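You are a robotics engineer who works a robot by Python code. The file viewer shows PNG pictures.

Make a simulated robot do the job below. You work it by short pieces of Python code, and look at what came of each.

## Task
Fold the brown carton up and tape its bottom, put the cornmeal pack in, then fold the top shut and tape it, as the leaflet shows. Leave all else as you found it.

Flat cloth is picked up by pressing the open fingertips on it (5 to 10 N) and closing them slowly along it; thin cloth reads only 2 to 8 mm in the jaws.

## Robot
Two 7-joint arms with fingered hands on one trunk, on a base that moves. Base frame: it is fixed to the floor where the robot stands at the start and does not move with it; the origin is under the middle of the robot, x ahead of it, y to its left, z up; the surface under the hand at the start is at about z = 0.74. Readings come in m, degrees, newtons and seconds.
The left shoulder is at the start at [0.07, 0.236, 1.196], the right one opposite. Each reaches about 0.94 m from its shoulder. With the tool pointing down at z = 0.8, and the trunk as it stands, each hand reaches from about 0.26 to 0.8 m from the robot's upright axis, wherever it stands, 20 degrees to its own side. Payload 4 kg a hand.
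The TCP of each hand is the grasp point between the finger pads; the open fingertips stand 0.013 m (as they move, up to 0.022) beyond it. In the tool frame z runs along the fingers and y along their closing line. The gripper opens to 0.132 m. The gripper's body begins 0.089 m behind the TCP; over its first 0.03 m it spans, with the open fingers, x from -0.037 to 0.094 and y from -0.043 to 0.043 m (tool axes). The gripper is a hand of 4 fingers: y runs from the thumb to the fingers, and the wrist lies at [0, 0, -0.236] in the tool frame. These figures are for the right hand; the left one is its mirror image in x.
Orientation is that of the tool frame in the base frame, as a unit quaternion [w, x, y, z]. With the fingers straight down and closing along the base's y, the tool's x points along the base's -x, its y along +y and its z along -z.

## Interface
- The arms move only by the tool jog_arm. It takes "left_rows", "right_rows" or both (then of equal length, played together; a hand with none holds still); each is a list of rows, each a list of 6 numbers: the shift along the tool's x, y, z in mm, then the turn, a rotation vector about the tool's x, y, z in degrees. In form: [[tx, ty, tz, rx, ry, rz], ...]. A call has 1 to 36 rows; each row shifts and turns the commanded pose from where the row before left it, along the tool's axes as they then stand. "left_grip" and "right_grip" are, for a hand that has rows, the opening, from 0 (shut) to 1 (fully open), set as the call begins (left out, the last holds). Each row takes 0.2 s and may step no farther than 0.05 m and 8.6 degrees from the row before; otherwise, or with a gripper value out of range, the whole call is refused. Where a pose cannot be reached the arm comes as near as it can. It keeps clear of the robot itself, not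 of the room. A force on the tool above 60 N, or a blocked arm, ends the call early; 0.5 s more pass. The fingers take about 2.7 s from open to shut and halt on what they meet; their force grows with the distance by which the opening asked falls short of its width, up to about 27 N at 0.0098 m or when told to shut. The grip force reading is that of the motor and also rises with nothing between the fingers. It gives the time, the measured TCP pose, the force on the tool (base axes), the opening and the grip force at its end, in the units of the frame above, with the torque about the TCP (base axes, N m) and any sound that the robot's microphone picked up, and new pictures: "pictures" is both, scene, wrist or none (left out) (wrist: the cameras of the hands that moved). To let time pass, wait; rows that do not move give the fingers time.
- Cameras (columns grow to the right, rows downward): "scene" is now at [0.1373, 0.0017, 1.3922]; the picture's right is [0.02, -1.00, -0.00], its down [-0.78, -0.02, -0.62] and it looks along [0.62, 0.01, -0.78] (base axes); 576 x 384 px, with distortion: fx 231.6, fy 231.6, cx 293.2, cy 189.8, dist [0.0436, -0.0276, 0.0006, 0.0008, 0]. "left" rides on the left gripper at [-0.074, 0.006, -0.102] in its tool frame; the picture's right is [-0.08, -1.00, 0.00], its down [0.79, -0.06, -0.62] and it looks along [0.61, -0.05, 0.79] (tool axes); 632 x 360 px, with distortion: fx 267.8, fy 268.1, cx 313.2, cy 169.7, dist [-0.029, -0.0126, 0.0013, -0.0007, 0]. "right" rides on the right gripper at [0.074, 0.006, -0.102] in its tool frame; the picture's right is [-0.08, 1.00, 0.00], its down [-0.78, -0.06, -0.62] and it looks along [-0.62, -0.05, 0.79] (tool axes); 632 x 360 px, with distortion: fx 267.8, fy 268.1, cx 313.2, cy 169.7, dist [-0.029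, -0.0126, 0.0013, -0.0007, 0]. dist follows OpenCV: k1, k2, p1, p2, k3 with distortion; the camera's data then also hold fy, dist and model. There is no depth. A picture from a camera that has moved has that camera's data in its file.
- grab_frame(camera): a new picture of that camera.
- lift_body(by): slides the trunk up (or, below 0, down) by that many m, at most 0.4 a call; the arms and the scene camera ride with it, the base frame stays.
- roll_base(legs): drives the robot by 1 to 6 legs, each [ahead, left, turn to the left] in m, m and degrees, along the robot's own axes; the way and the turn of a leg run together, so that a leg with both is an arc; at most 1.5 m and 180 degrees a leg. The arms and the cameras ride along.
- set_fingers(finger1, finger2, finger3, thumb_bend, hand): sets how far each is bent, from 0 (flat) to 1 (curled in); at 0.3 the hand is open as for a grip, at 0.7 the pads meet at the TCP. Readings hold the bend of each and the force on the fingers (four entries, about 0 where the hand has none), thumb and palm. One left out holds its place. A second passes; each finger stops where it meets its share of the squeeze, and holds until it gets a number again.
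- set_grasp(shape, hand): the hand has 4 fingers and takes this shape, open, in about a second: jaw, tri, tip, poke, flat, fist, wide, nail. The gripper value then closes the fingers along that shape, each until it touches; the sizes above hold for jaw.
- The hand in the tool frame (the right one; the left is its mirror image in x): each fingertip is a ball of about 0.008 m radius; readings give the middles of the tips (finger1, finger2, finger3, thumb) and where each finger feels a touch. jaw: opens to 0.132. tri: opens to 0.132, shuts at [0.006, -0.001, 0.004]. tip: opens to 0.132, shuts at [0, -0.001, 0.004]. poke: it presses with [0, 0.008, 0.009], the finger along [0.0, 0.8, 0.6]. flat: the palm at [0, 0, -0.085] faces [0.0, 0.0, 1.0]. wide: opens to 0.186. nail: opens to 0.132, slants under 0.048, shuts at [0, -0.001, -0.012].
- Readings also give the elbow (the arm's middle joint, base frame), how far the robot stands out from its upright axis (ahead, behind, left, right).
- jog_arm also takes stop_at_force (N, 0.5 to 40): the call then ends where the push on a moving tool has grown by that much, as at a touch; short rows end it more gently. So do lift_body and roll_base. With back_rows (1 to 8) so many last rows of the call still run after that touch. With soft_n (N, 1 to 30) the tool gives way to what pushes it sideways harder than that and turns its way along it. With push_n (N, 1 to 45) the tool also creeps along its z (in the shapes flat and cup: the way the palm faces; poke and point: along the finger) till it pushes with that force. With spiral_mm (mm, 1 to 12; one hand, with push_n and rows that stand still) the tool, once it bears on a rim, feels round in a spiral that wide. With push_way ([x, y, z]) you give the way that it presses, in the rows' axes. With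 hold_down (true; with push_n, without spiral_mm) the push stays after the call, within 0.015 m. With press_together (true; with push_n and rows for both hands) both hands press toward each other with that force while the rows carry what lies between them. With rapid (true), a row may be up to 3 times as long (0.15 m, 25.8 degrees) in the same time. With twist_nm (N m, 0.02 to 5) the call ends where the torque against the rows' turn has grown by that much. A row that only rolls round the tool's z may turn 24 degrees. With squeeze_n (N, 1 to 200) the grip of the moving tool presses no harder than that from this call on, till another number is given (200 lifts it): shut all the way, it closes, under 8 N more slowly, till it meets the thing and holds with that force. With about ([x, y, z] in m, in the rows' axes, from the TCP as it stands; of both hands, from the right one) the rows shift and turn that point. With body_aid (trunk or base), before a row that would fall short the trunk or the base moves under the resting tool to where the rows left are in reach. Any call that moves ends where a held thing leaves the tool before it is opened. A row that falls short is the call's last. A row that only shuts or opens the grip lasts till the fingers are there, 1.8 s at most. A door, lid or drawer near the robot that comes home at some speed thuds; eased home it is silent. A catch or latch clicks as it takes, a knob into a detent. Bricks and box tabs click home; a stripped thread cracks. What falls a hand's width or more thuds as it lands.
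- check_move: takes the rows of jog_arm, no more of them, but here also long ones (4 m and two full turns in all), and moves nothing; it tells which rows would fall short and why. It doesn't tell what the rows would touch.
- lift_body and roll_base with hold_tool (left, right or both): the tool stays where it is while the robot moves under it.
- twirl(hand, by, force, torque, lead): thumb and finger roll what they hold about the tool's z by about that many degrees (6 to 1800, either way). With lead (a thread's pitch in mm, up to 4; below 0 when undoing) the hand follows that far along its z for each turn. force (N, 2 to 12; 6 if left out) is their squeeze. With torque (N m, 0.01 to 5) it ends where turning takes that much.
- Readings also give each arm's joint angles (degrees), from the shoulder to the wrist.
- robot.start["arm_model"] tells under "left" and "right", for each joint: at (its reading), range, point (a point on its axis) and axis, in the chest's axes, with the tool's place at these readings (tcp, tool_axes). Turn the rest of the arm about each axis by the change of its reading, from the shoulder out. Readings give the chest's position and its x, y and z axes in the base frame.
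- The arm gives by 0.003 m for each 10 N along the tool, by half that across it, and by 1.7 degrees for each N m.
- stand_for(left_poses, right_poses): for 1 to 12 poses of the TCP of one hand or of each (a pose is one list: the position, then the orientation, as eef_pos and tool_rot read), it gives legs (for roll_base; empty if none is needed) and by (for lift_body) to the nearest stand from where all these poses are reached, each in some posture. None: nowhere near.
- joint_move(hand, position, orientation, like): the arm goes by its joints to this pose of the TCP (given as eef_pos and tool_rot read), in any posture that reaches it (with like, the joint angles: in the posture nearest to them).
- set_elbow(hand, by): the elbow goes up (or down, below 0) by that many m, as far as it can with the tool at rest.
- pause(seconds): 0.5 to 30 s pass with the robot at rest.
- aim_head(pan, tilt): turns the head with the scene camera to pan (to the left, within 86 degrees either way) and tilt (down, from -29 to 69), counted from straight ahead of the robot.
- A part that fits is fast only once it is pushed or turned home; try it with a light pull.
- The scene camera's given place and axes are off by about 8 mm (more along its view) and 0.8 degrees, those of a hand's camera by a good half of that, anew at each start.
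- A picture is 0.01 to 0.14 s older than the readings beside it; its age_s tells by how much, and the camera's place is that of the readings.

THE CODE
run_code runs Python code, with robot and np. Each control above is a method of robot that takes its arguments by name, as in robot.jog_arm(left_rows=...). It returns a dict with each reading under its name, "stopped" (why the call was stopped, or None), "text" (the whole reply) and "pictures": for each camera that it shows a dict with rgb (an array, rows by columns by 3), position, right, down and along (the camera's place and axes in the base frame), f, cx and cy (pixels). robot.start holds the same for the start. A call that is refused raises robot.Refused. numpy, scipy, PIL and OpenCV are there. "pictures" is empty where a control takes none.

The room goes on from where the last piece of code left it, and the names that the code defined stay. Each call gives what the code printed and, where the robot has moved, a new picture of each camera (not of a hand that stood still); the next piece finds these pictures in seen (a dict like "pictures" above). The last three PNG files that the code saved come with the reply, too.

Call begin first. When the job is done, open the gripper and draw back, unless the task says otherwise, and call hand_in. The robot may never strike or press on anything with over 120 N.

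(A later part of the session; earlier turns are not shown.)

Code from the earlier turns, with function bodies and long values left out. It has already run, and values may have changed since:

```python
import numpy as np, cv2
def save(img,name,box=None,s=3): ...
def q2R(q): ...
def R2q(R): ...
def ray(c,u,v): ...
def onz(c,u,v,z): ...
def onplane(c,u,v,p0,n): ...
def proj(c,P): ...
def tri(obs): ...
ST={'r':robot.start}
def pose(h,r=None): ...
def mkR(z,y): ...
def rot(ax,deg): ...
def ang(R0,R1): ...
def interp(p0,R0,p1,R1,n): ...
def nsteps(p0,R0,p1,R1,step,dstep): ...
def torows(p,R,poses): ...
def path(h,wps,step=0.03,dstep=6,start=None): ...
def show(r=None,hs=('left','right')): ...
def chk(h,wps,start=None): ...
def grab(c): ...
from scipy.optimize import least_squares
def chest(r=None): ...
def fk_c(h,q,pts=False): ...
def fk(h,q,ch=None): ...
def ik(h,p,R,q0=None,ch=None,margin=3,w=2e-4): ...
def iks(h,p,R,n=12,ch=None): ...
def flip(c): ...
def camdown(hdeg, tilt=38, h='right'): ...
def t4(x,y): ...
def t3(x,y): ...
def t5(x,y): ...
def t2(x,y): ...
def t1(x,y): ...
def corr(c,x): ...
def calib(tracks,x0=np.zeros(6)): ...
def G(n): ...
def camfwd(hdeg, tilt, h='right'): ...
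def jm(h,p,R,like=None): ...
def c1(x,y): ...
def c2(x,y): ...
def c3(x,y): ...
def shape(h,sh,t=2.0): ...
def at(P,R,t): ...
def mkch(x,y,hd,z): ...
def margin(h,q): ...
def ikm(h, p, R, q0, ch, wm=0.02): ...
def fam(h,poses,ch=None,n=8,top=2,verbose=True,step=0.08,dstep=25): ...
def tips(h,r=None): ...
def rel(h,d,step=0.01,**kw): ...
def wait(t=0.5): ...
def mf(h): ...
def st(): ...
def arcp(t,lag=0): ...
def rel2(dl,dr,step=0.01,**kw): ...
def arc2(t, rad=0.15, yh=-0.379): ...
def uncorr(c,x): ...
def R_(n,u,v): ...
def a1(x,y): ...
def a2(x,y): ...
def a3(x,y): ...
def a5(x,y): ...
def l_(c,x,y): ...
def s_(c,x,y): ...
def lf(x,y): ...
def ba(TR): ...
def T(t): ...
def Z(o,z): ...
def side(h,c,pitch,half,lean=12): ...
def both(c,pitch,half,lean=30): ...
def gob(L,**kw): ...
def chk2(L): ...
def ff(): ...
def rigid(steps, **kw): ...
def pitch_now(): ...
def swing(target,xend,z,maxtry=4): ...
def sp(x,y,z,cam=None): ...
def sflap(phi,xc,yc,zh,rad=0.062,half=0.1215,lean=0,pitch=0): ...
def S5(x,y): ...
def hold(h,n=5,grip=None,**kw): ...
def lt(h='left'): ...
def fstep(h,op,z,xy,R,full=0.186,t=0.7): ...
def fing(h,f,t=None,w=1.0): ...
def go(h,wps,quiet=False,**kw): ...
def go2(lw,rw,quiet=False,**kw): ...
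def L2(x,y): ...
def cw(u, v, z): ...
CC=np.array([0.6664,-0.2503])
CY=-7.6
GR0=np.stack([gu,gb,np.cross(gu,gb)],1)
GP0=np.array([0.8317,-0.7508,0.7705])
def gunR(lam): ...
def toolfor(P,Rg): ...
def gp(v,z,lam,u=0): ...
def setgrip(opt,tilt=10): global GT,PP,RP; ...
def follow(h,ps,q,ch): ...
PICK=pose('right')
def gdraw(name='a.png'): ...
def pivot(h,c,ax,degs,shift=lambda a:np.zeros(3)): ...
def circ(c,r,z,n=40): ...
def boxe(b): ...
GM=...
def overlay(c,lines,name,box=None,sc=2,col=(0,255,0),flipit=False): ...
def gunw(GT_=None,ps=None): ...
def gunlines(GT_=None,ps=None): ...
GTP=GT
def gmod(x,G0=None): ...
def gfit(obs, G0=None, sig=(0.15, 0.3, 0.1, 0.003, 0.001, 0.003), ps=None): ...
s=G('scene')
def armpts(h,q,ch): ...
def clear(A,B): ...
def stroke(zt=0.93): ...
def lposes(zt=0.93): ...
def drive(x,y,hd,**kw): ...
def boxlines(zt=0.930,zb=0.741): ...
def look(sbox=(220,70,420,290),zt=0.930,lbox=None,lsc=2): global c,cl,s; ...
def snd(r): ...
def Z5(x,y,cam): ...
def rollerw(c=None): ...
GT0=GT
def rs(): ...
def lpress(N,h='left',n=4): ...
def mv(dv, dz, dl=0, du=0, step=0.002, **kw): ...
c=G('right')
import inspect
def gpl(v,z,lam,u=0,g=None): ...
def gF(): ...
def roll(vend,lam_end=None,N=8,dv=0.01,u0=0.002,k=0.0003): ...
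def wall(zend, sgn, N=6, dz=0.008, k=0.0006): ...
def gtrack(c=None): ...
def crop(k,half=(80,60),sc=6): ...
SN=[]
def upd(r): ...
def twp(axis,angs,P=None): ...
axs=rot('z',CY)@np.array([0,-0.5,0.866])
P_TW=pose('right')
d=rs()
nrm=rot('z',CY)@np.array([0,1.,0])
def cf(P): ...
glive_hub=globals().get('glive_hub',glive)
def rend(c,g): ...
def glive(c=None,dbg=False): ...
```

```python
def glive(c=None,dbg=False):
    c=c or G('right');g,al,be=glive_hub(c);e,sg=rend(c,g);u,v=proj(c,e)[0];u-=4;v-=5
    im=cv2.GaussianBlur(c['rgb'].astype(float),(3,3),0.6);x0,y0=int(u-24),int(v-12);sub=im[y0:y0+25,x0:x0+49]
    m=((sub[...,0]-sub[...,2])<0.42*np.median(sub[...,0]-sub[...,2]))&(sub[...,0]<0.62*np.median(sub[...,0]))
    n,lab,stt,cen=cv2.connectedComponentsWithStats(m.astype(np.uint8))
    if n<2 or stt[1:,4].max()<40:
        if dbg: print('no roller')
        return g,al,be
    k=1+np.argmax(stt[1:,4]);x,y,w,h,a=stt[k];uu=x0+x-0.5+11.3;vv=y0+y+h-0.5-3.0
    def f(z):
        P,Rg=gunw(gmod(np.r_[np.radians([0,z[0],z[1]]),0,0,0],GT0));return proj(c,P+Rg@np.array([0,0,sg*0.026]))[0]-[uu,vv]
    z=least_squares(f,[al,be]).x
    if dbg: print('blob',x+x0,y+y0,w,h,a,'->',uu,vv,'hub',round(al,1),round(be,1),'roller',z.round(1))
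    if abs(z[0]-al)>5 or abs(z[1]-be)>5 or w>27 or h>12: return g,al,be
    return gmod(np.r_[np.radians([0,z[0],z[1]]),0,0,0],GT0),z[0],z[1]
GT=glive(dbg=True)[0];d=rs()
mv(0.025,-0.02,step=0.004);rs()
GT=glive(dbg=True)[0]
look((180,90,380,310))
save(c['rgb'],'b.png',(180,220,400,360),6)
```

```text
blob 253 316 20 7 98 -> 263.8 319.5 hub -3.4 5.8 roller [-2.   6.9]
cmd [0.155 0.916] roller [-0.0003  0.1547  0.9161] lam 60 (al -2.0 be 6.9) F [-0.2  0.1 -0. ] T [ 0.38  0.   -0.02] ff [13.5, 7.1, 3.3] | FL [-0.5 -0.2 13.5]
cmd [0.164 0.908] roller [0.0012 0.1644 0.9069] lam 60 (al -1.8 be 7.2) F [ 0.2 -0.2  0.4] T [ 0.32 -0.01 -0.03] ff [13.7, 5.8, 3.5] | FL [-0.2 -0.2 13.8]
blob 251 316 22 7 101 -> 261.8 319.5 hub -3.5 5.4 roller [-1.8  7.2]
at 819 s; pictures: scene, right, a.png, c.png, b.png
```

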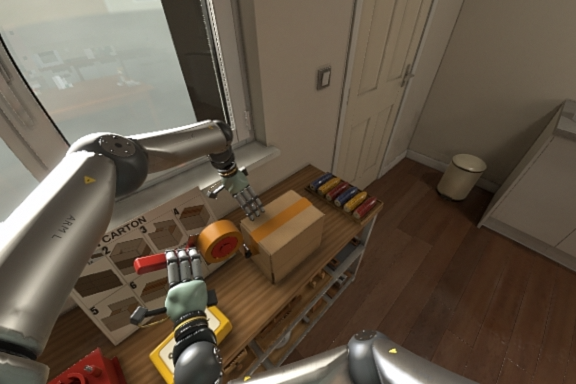

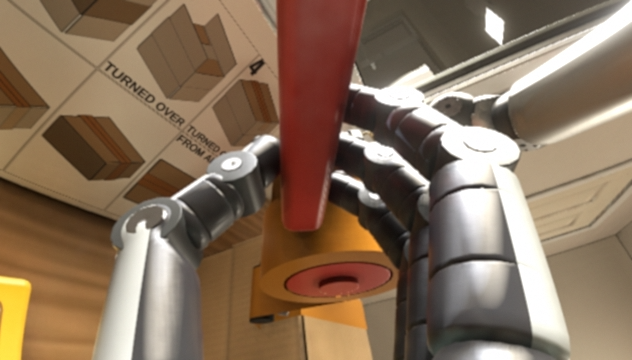

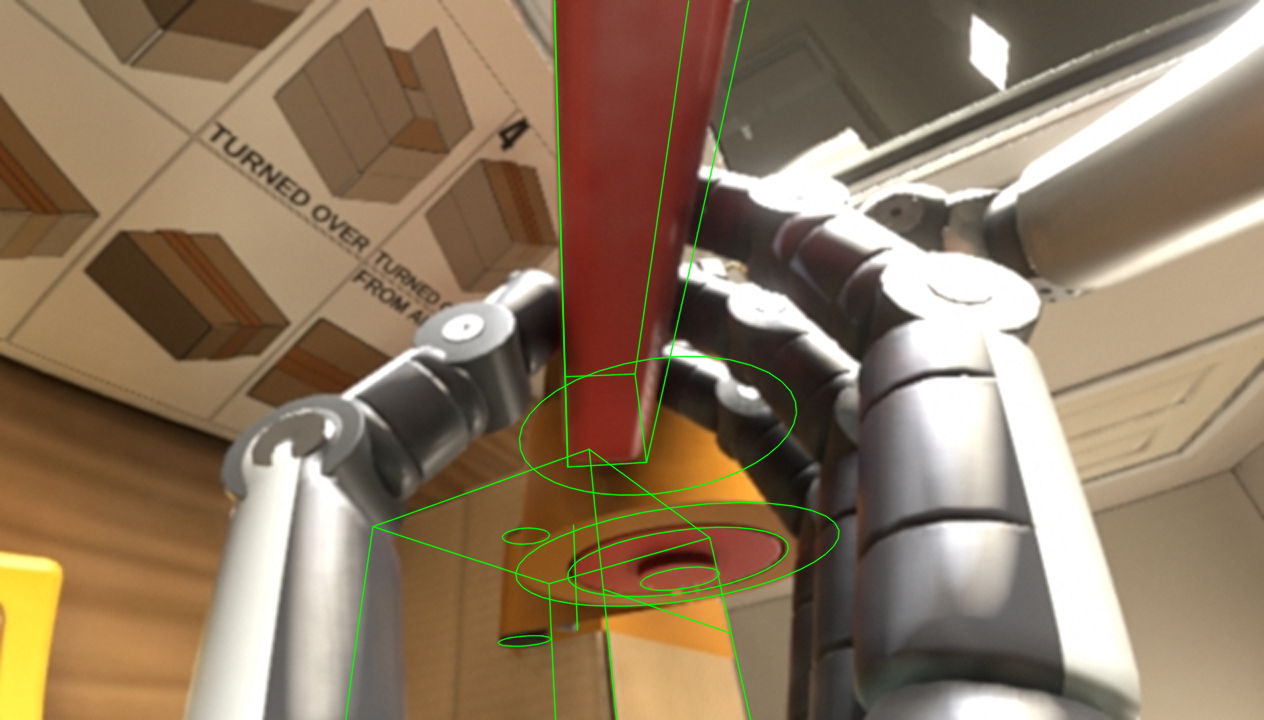

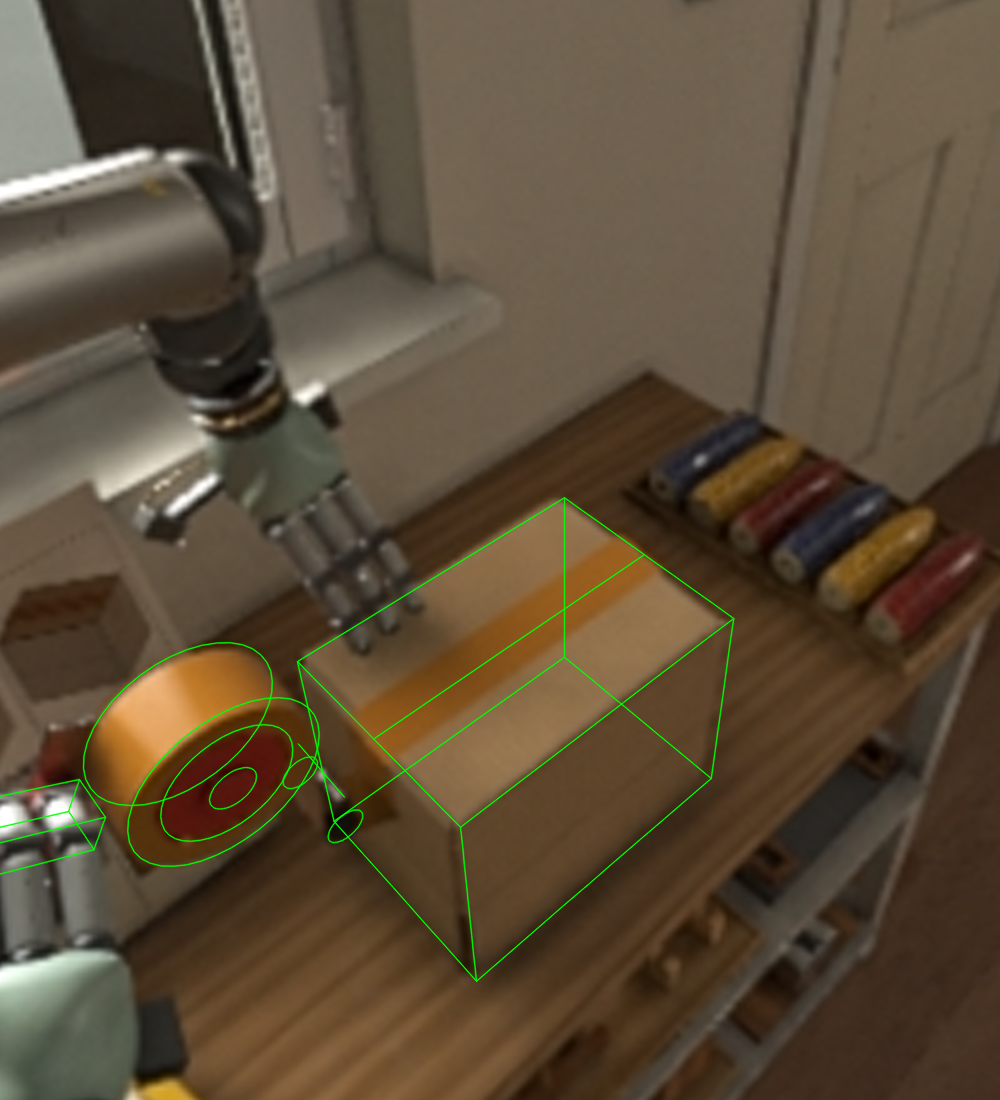

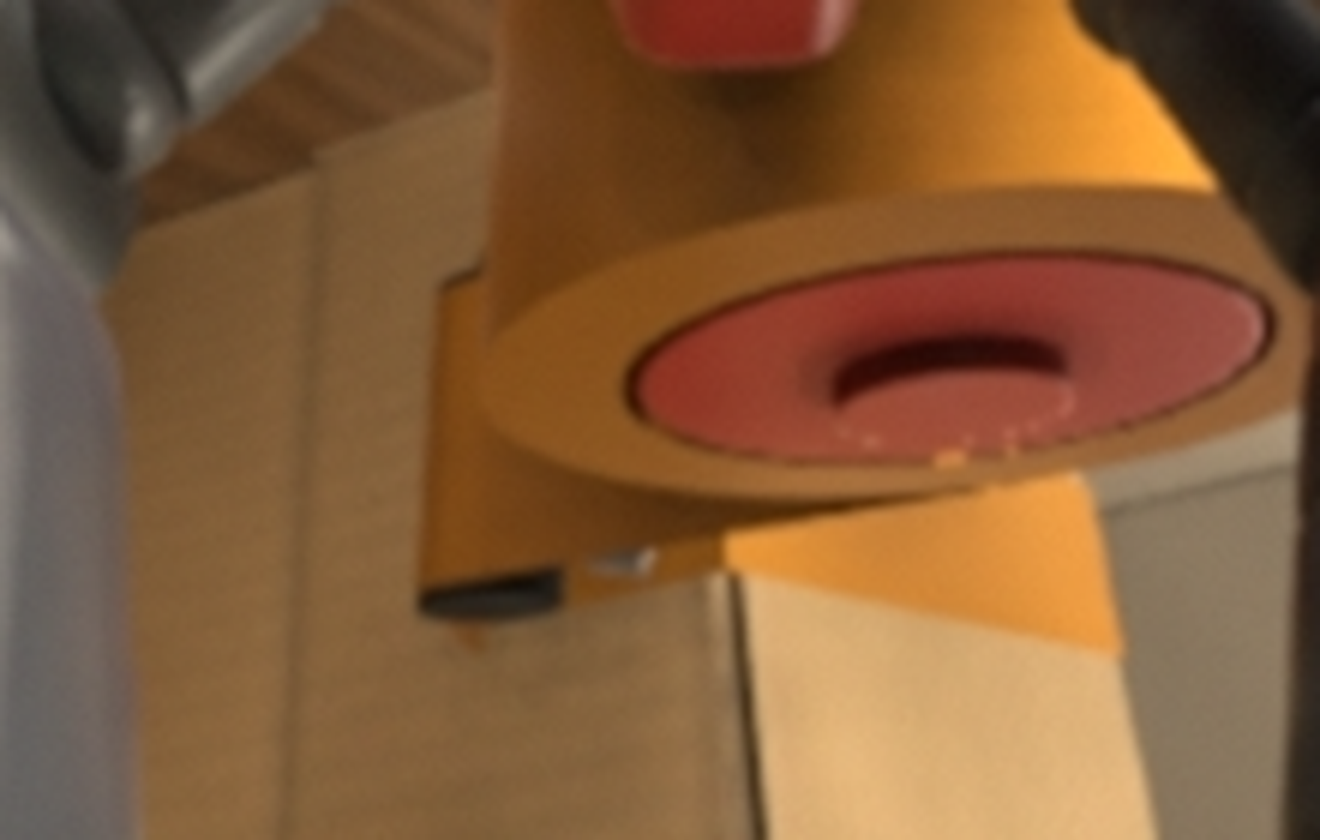

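```python
print(ST['r']['right_joint angles'])
d=rs();r=mv(0.139-d[1],0.915-d[2],du=0.002-d[0],dl=4,step=0.004);print([l for l in r['text'].split('\n') if 'short' in l]);d=rs()
for i in range(10):
    f=gF()[1]
    if f>4.8: break
    mv(-0.003 if f<3 else -0.002,0.002 if f>1 else 0);d=rs()
print(SN)
mv(0.012,-0.012);d=rs()
mv(0.012,-0.016);d=rs()
GT=glive(dbg=True)[0]
look((180,90,380,310))
save(c['rgb'],'b.png',(180,220,400,360),6)
```

```text
[32.9, -10.2, -106.6, 90.1, 78.2, -31.9, 29.8]
cmd [0.164 0.907] roller [0.0012 0.1644 0.9068] lam 60 (al -1.8 be 7.2) F [-0.1  0.1 -0.1] T [ 0.36 -0.01  0.01] ff [13.7, 5.9, 3.6] | FL [-0.7 -0.5 13.8]
[]
cmd [0.141 0.913] roller [0.001  0.1406 0.9132] lam 63 (al -1.7 be 7.3) F [-0.  -0.2  0.1] T [ 0.36 -0.   -0.02] ff [13.5, 6.2, 3.4] | FL [-0.4 -0.2 13.4]
cmd [0.137 0.913] roller [0.0005 0.1368 0.9125] lam 63 (al -2.2 be 7.3) F [-0.3  0.6  0.1] T [0.41 0.01 0.03] ff [14.0, 6.3, 3.1] | FL [ 0.2 -0.3 13.9]
cmd [0.135 0.915] roller [-0.0007  0.1394  0.9088] lam 61 (al -2.8 be 9.2) F [-0.3  1.5  0.5] T [ 0.55 -0.02  0.02] ff [14.6, 7.0, 3.0] | FL [-0.6 -1.1 13.7]
cmd [0.132 0.916] roller [-0.0001  0.1366  0.9098] lam 61 (al -2.6 be 9.3) F [0.1 1.7 0. ] T [0.63 0.01 0.04] ff [15.1, 7.7, 2.3] | FL [-0.4 -1.  13. ]
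cmd [0.13  0.917] roller [-0.0004  0.1367  0.9079] lam 60 (al -3.1 be 10.3) F [0.2 3.1 0.3] T [ 0.68 -0.01  0.02] ff [15.8, 8.0, 2.3] | FL [-0.9 -0.5 13.2]
cmd [0.128 0.919] roller [-0.0007  0.1371  0.9079] lam 59 (al -3.1 be 11.2) F [ 0.3  3.  -0.5] T [ 0.8  -0.04  0.01] ff [16.5, 8.1, 2.1] | FL [-0.2 -0.6 13.4]
   SOUND heard rip
cmd [0.126 0.92 ] roller [-0.0009  0.1352  0.9084] lam 59 (al -3.0 be 11.2) F [0.1 4.3 0.6] T [ 0.87 -0.03  0.03] ff [17.3, 8.0, 1.9] | FL [-0.4 -0.9 13.4]
cmd [0.124 0.922] roller [-0.0006  0.1359  0.9074] lam 58 (al -2.8 be 12.4) F [0.  4.4 0. ] T [ 0.93 -0.04  0.06] ff [17.9, 8.4, 1.8] | FL [-0.2 -0.8 13. ]
cmd [0.123 0.926] roller [-0.0019  0.1308  0.9163] lam 59 (al -2.9 be 10.5) F [ 0.3  4.6 -0. ] T [ 0.97 -0.02  0.  ] ff [18.6, 8.5, 1.6] | FL [-0.5 -1.3 13.6]
cmd [0.121 0.927] roller [-0.0018  0.1291  0.9162] lam 59 (al -3.2 be 10.8) F [-0.1  4.9  0.2] T [1.07 0.01 0.  ] ff [19.2, 8.8, 1.4] | FL [-0.2 -1.2 13.5]
[(828.5, 'heard: rip')]
cmd [0.13  0.917] roller [-0.0003  0.1355  0.9091] lam 61 (al -2.2 be 9.8) F [-0.2  1.5 -0.1] T [ 0.61  0.01 -0.03] ff [15.1, 8.2, 2.2] | FL [ 0.2 -0.9 13.4]
cmd [0.14  0.902] roller [0.0061 0.1416 0.9001] lam 63 (al 0.0 be 8.3) F [0.2 0.1 0.1] T [ 0.37  0.01 -0.03] ff [13.1, 7.4, 2.5] | FL [-0.6 -0.6 13.9]
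blob 248 311 21 6 88 -> 258.8 313.5 hub -1.3 6.4 roller [0.  8.3]
at 838 s; pictures: scene, right, a.png, c.png, b.png
```

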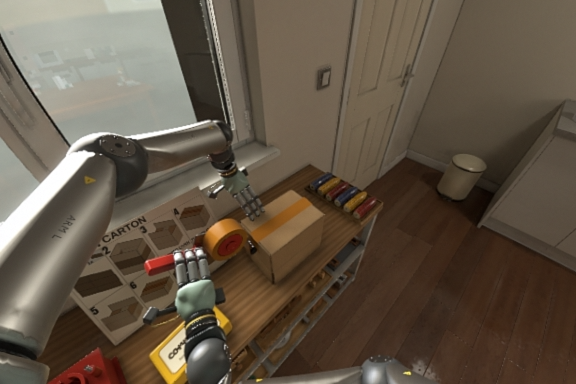

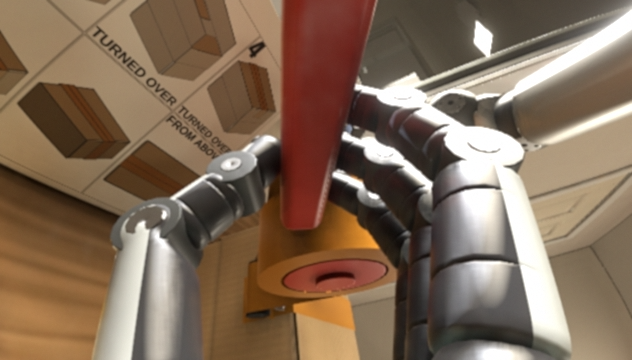

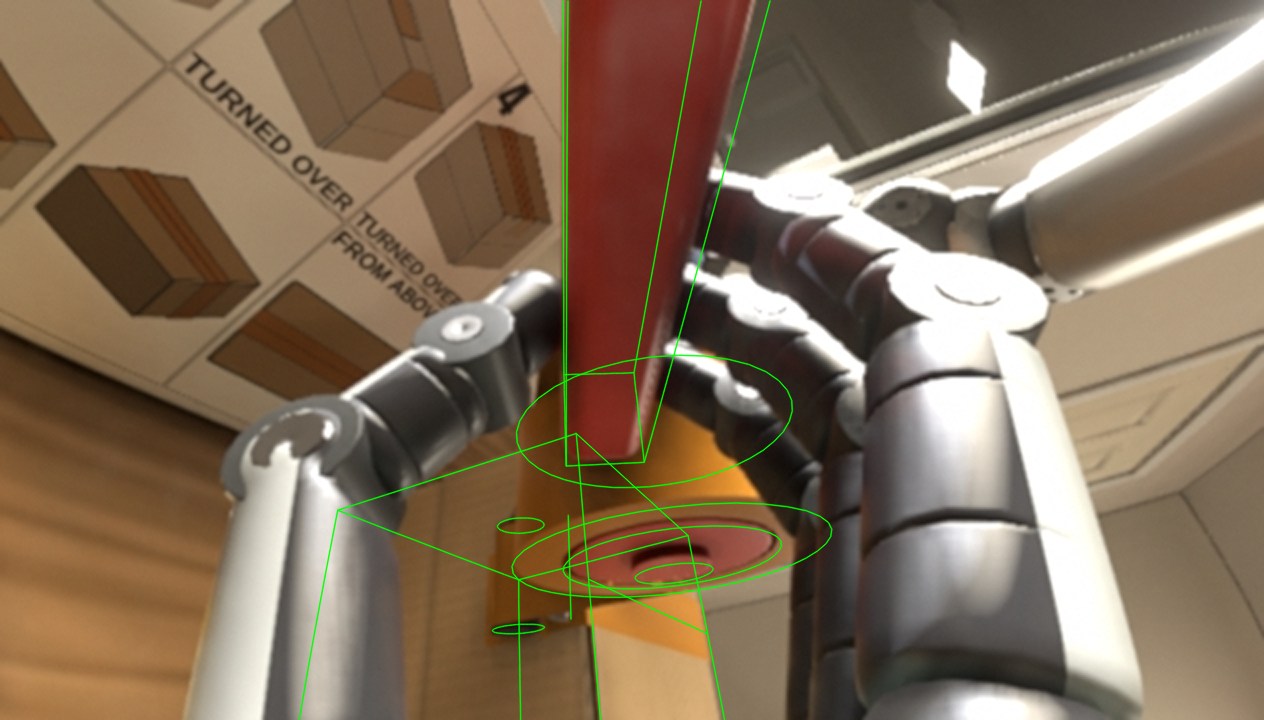

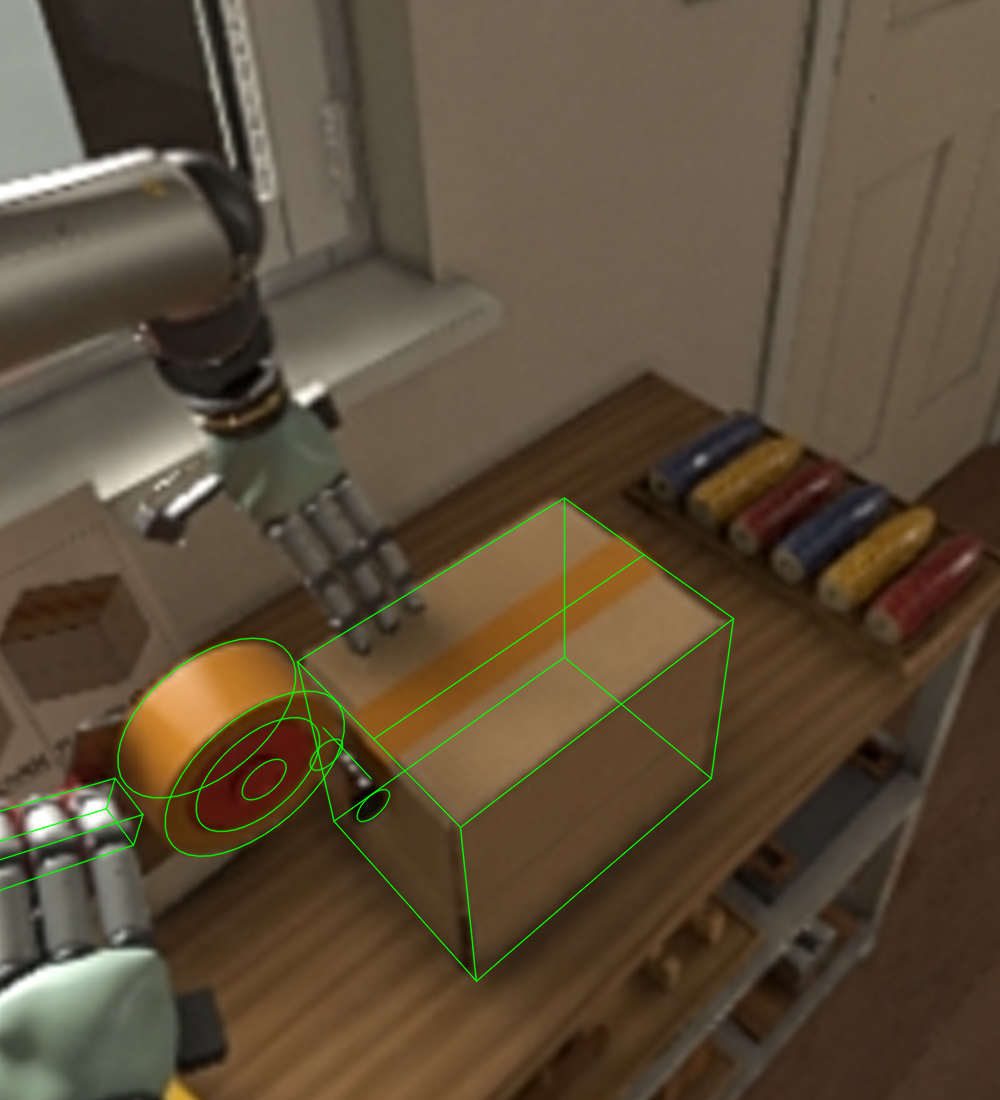

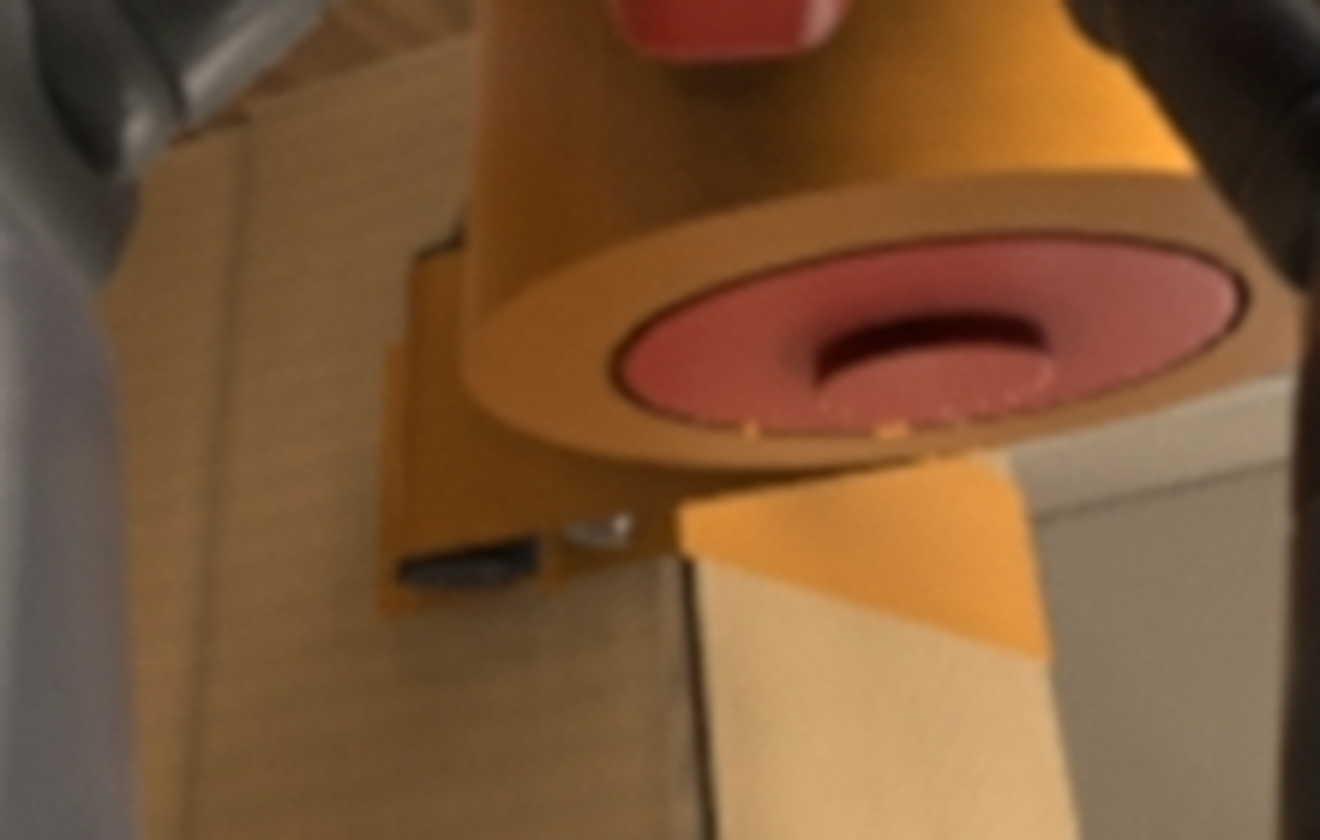

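```python
SN.clear()
d=rs();mv(0.146-d[1],0.880-d[2],du=0.002-d[0],dl=-18,step=0.004);d=rs()
for tl,tv,tz in [(35,0.143,0.876),(28,0.144,0.874),(21,0.146,0.875),(14,0.148,0.877)]:
    g=glive()[0];P,Rg=gunw(g);lam=np.degrees(np.arctan2(Rg[:,0]@nrm,Rg[2,0]))
    mv(tv-d[1],tz-d[2],dl=tl-lam,step=0.003);d=rs()
    if np.linalg.norm(gF())>3.5 or SN: break
print(SN)
GT=glive(dbg=True)[0]
look((180,90,380,310))
save(c['rgb'],'b.png',(180,220,400,360),6)
```

```text
cmd [0.142 0.9  ] roller [0.0061 0.1415 0.9001] lam 63 (al 0.0 be 8.3) F [-0.2  0.2 -0.1] T [0.38 0.01 0.01] ff [13.1, 7.3, 2.6] | FL [-0.5 -0.4 13.7]
cmd [0.147 0.88 ] roller [-0.0021  0.1448  0.8814] lam 45 (al -1.2 be 7.4) F [ 0.2  0.  -0.2] T [ 0.28 -0.03 -0.02] ff [12.9, 7.2, 3.3] | FL [-0.9 -0.5 13.3]
cmd [0.144 0.874] roller [-0.001   0.14    0.8753] lam 36 (al -0.6 be 7.0) F [ 0.1  0.5 -0.3] T [0.24 0.01 0.  ] ff [12.5, 7.5, 3.0] | FL [-0.4  0.  13.2]
   SOUND heard snap
cmd [0.15  0.874] roller [-0.0023  0.1441  0.8759] lam 28 (al -0.9 be 6.4) F [0.2 0.7 0.7] T [ 0.24 -0.01  0.  ] ff [12.4, 7.4, 3.1] | FL [-0.1 -0.1 13.7]
[(845.9, 'heard: snap')]
blob 254 313 25 6 77 -> 264.8 315.5 hub -1.8 5.4 roller [-0.9  6.4]
at 846 s; pictures: scene, right, a.png, c.png, b.png
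```

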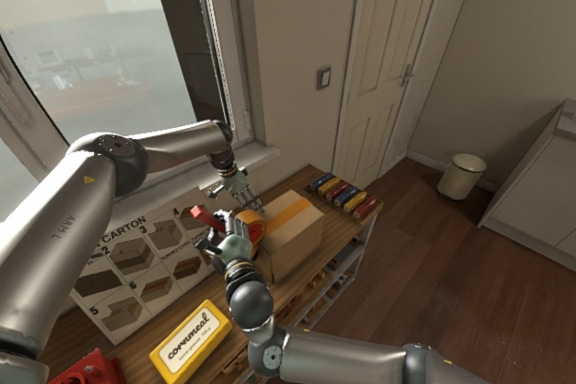

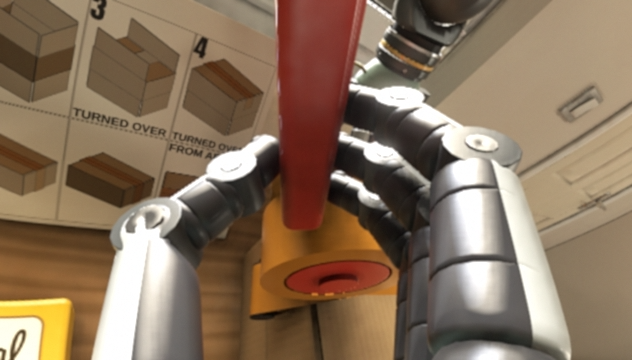

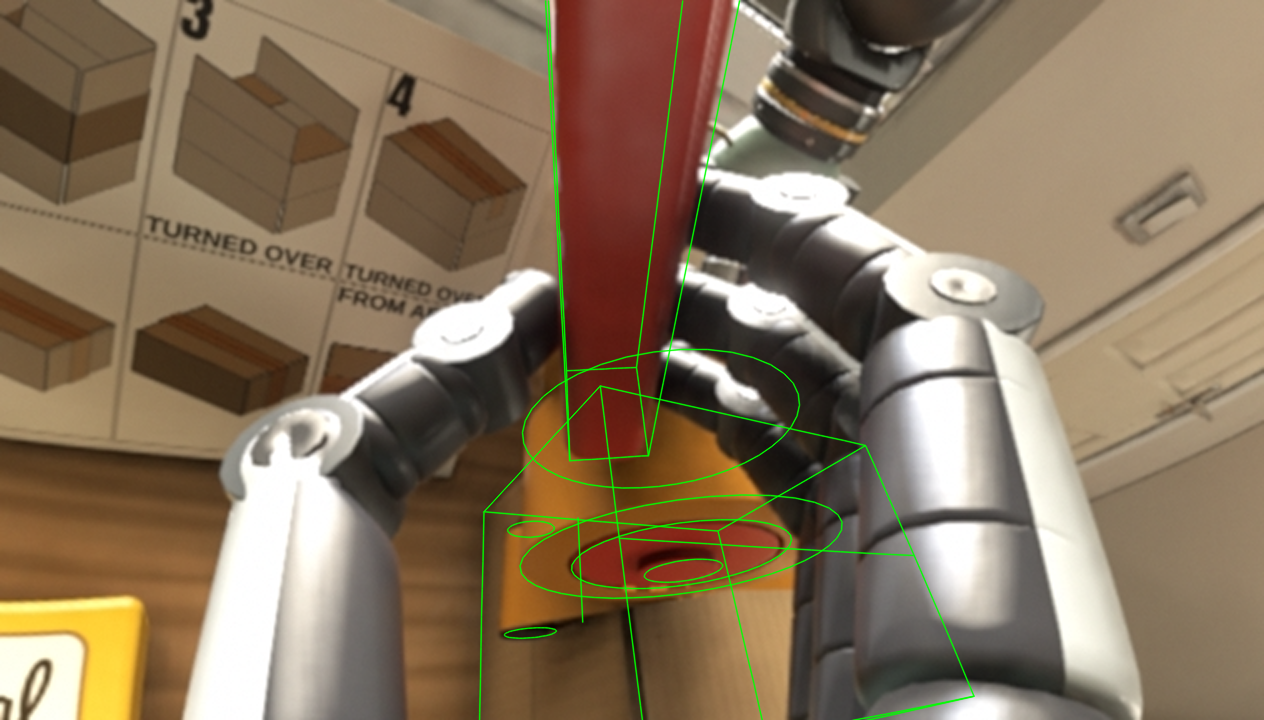

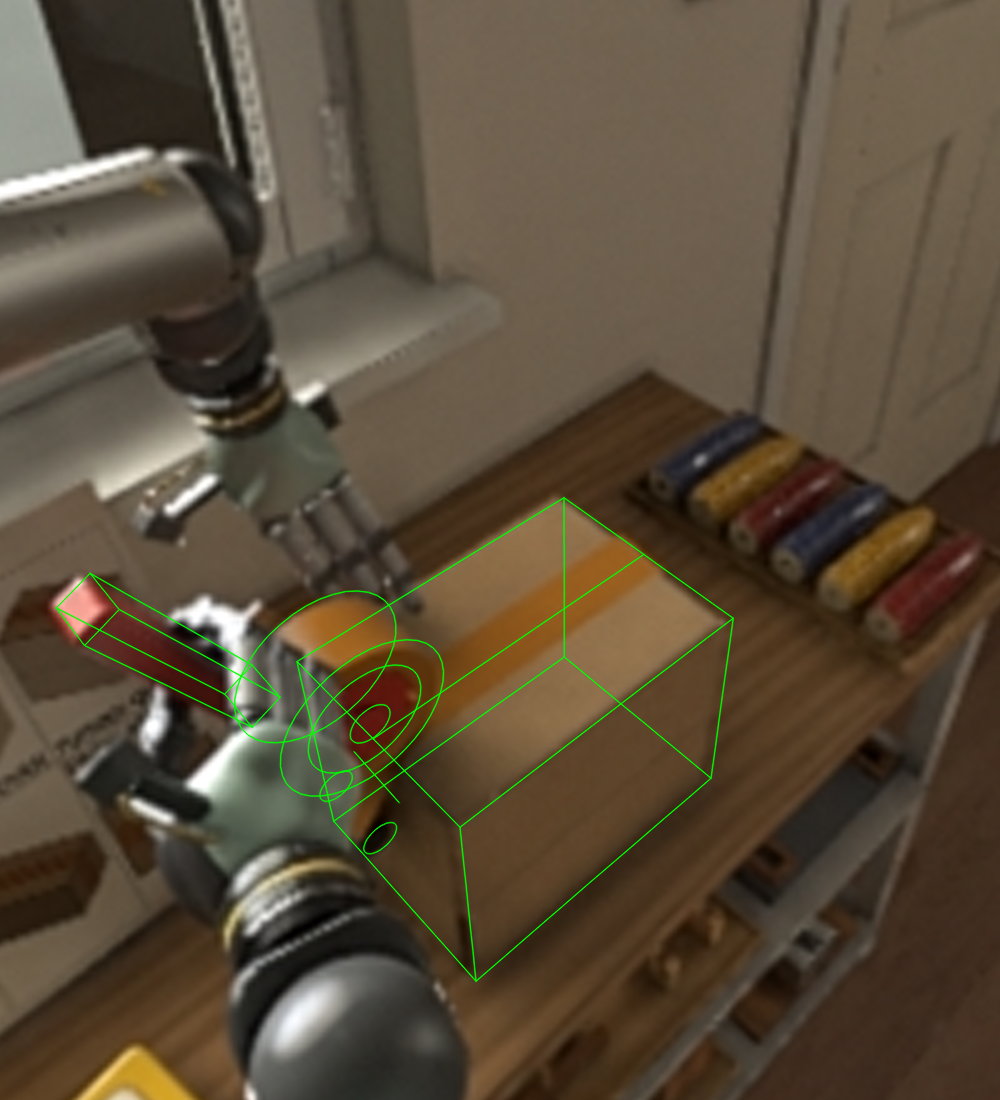

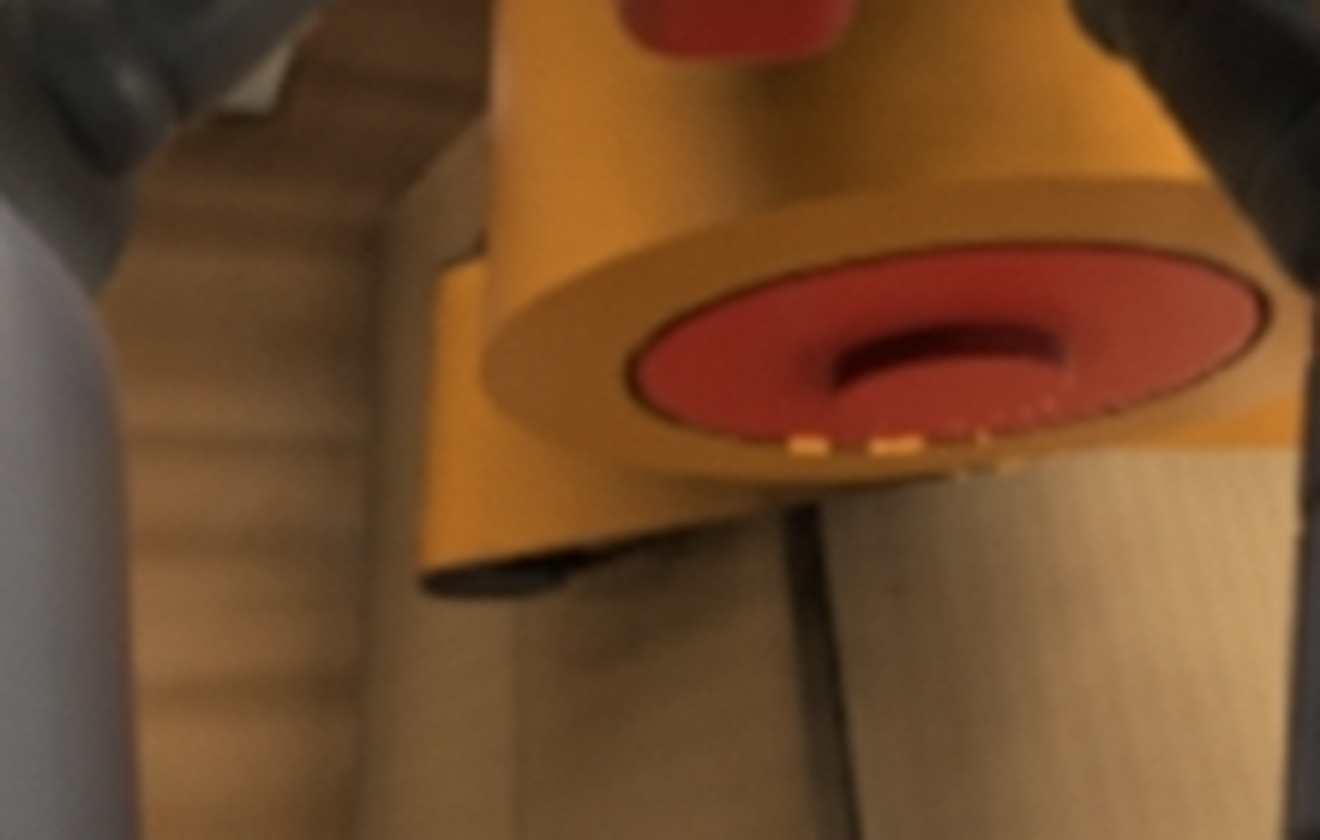

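```python
r=mv(0.025,0.025,step=0.004);d=rs()
r=mv(0.02,0.07,dl=5,step=0.006);d=rs();print([l for l in r['text'].split('\n') if 'short' in l],SN)
GT=glive(dbg=True)[0]
look((180,90,380,310))
save(c['rgb'],'b.png',(180,220,400,360),6);save(s['rgb'],'c.png',(220,180,340,295),9)
```

```text
cmd [0.168 0.9  ] roller [-0.0053  0.1639  0.9011] lam 29 (al -1.9 be 5.1) F [-0.   0.4  0.2] T [ 0.22 -0.01 -0.04] ff [12.4, 7.6, 3.2] | FL [-0.1 -0.3 13.4]
cmd [0.188 0.969] roller [0.0006 0.1904 0.9679] lam 32 (al -0.9 be 7.2) F [ 0.1  0.1 -0.6] T [ 0.29 -0.02  0.02] ff [11.7, 7.8, 3.1] | FL [-0.1 -0.5 13.4]
[] [(845.9, 'heard: snap')]
blob 252 314 23 6 87 -> 262.8 316.5 hub -2.2 5.4 roller [-0.9  7.2]
at 852 s; pictures: scene, right, a.png, b.png, c.png
```

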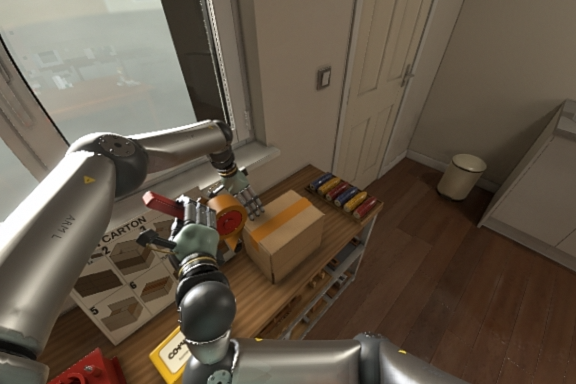

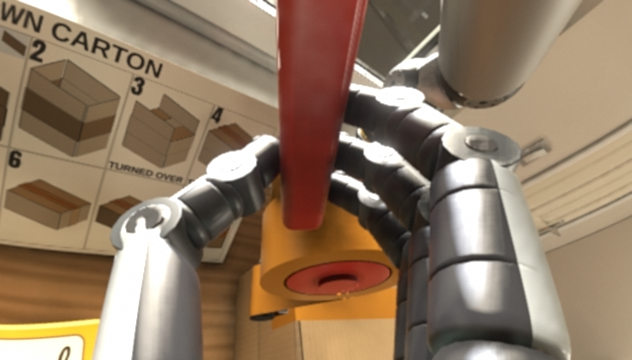

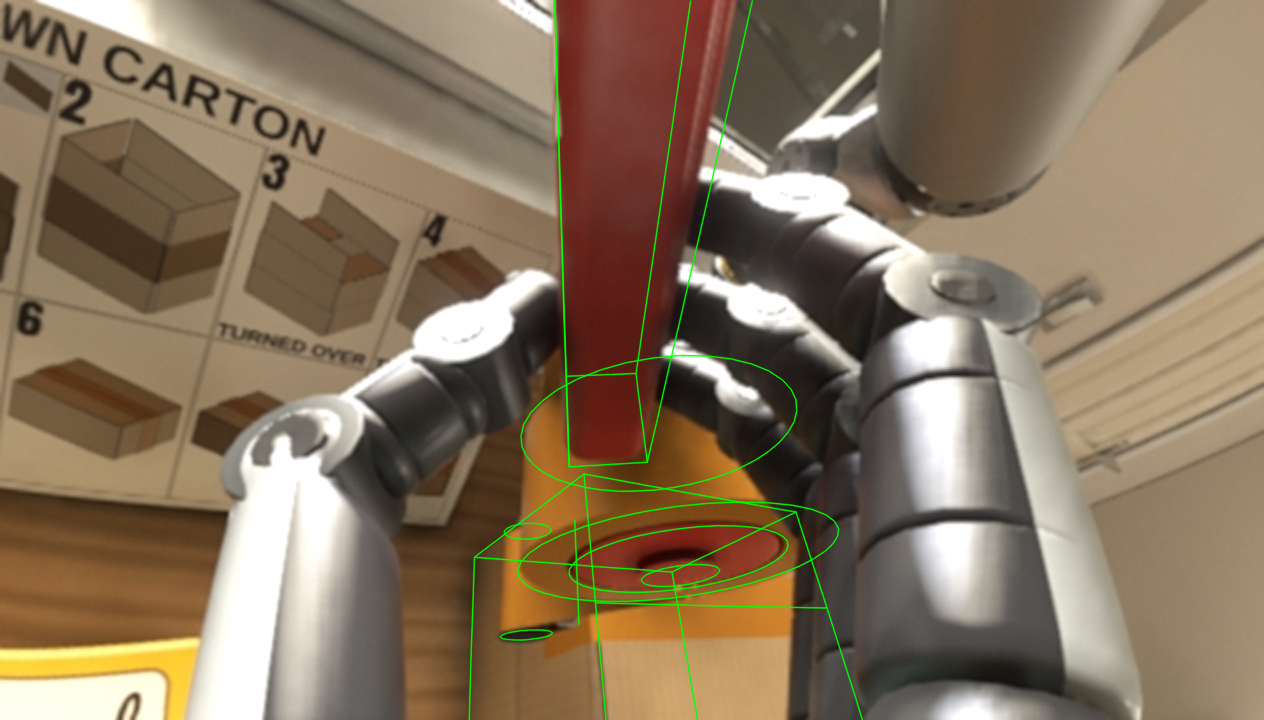

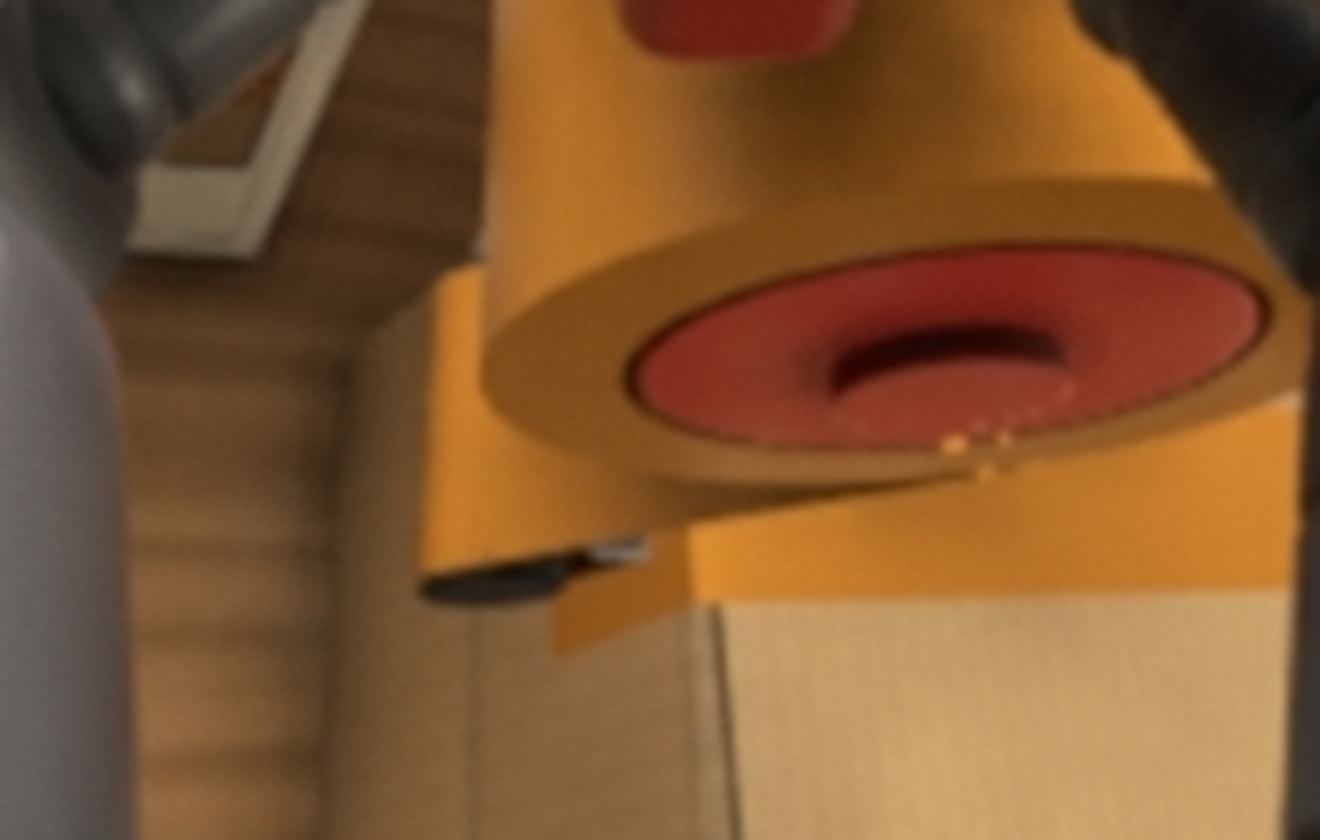

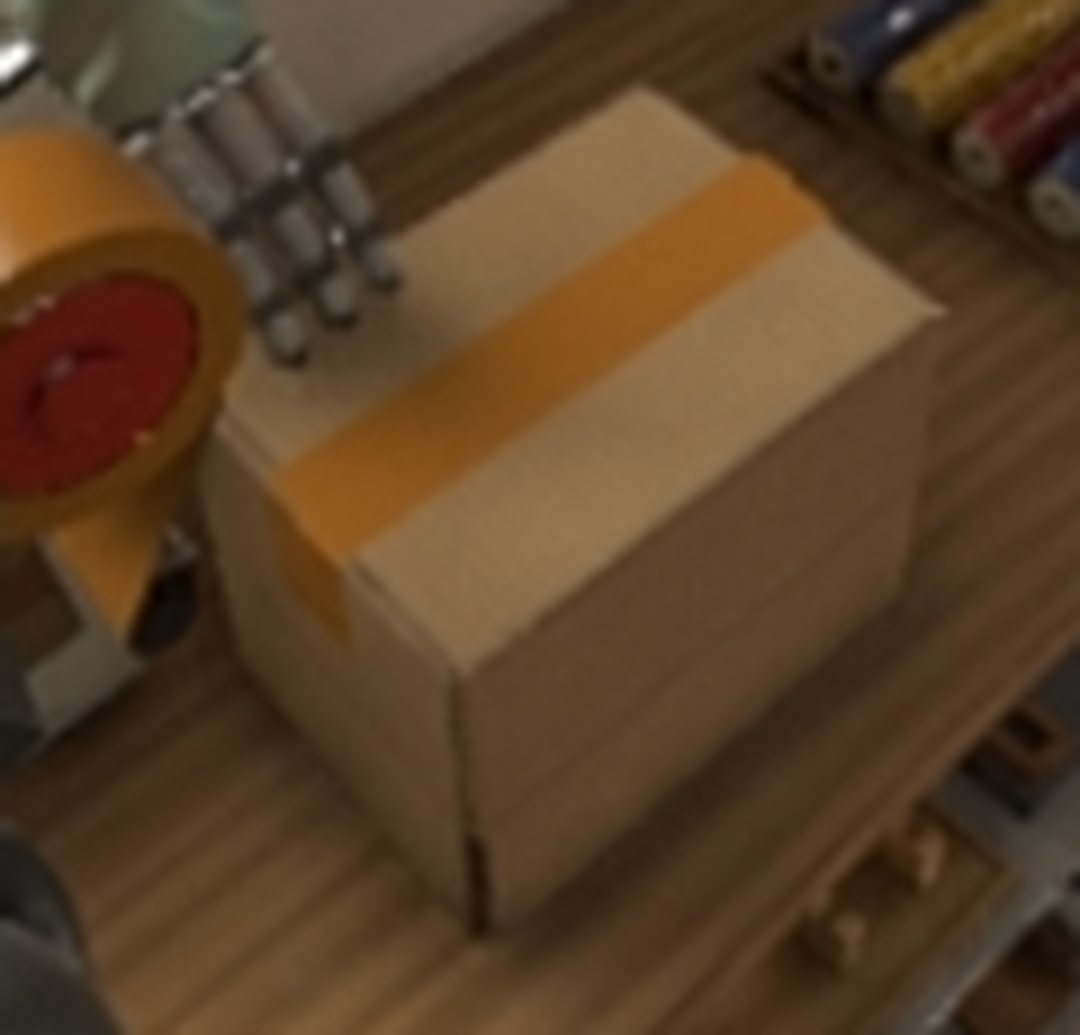

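```python
rel('left',[0,0,0.04],step=0.005)
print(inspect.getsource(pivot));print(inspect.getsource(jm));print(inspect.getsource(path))
print('PICK',PICK[0],PICK[1].round(2));print('GP0',GP0,GR0.round(3));print('GT',GT[0].round(4),GT[1].round(3));print('GT0',GT0[0].round(4),GT0[1].round(3));print('GTP',GTP[0].round(4),GTP[1].round(3))
print(ST['r']['right_joint angles'],ST['r']['left_joint angles'],ST['r']['right_fingertips'],ST['r']['right_touch'])
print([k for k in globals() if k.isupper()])
```

```text
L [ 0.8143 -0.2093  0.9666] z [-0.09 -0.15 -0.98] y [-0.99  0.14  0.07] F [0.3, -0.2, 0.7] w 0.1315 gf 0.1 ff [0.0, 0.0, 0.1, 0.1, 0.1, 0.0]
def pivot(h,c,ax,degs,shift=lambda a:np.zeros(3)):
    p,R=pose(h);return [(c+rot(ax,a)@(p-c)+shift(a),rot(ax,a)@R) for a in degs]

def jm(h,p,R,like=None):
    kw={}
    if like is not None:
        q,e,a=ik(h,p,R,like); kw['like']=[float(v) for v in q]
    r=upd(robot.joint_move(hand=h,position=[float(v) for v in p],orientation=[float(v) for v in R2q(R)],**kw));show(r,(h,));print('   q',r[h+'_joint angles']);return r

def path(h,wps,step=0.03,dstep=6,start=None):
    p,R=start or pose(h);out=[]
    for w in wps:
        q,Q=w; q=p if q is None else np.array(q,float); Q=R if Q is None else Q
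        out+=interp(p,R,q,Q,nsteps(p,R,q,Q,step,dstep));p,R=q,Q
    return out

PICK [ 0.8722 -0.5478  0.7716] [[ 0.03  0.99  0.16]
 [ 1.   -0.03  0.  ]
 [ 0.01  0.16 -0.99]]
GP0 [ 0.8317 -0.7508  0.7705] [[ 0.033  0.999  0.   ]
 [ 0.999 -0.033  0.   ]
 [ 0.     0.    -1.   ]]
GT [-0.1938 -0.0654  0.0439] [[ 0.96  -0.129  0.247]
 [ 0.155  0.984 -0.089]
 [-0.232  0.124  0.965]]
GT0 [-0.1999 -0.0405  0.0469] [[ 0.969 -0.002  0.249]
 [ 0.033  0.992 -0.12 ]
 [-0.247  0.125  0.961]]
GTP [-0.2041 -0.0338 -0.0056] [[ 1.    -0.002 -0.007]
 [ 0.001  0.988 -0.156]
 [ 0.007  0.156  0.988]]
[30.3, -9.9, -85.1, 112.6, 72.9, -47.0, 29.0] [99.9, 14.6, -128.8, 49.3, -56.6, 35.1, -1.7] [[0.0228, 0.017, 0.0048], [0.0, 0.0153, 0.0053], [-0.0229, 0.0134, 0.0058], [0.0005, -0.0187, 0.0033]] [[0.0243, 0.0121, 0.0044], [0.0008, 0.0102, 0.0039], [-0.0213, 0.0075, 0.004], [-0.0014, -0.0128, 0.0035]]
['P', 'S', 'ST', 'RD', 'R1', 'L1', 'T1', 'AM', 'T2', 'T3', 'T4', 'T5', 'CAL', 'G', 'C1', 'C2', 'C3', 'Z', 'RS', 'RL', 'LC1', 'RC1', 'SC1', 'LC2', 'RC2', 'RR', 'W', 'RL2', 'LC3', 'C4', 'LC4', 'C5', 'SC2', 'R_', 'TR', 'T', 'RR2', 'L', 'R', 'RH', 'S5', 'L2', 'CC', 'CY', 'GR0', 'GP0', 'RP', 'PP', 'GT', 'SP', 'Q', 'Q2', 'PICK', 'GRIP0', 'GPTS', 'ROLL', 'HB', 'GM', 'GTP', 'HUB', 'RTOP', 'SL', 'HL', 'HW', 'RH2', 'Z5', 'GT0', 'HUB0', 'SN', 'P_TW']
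at 855 s; pictures: scene, left
```

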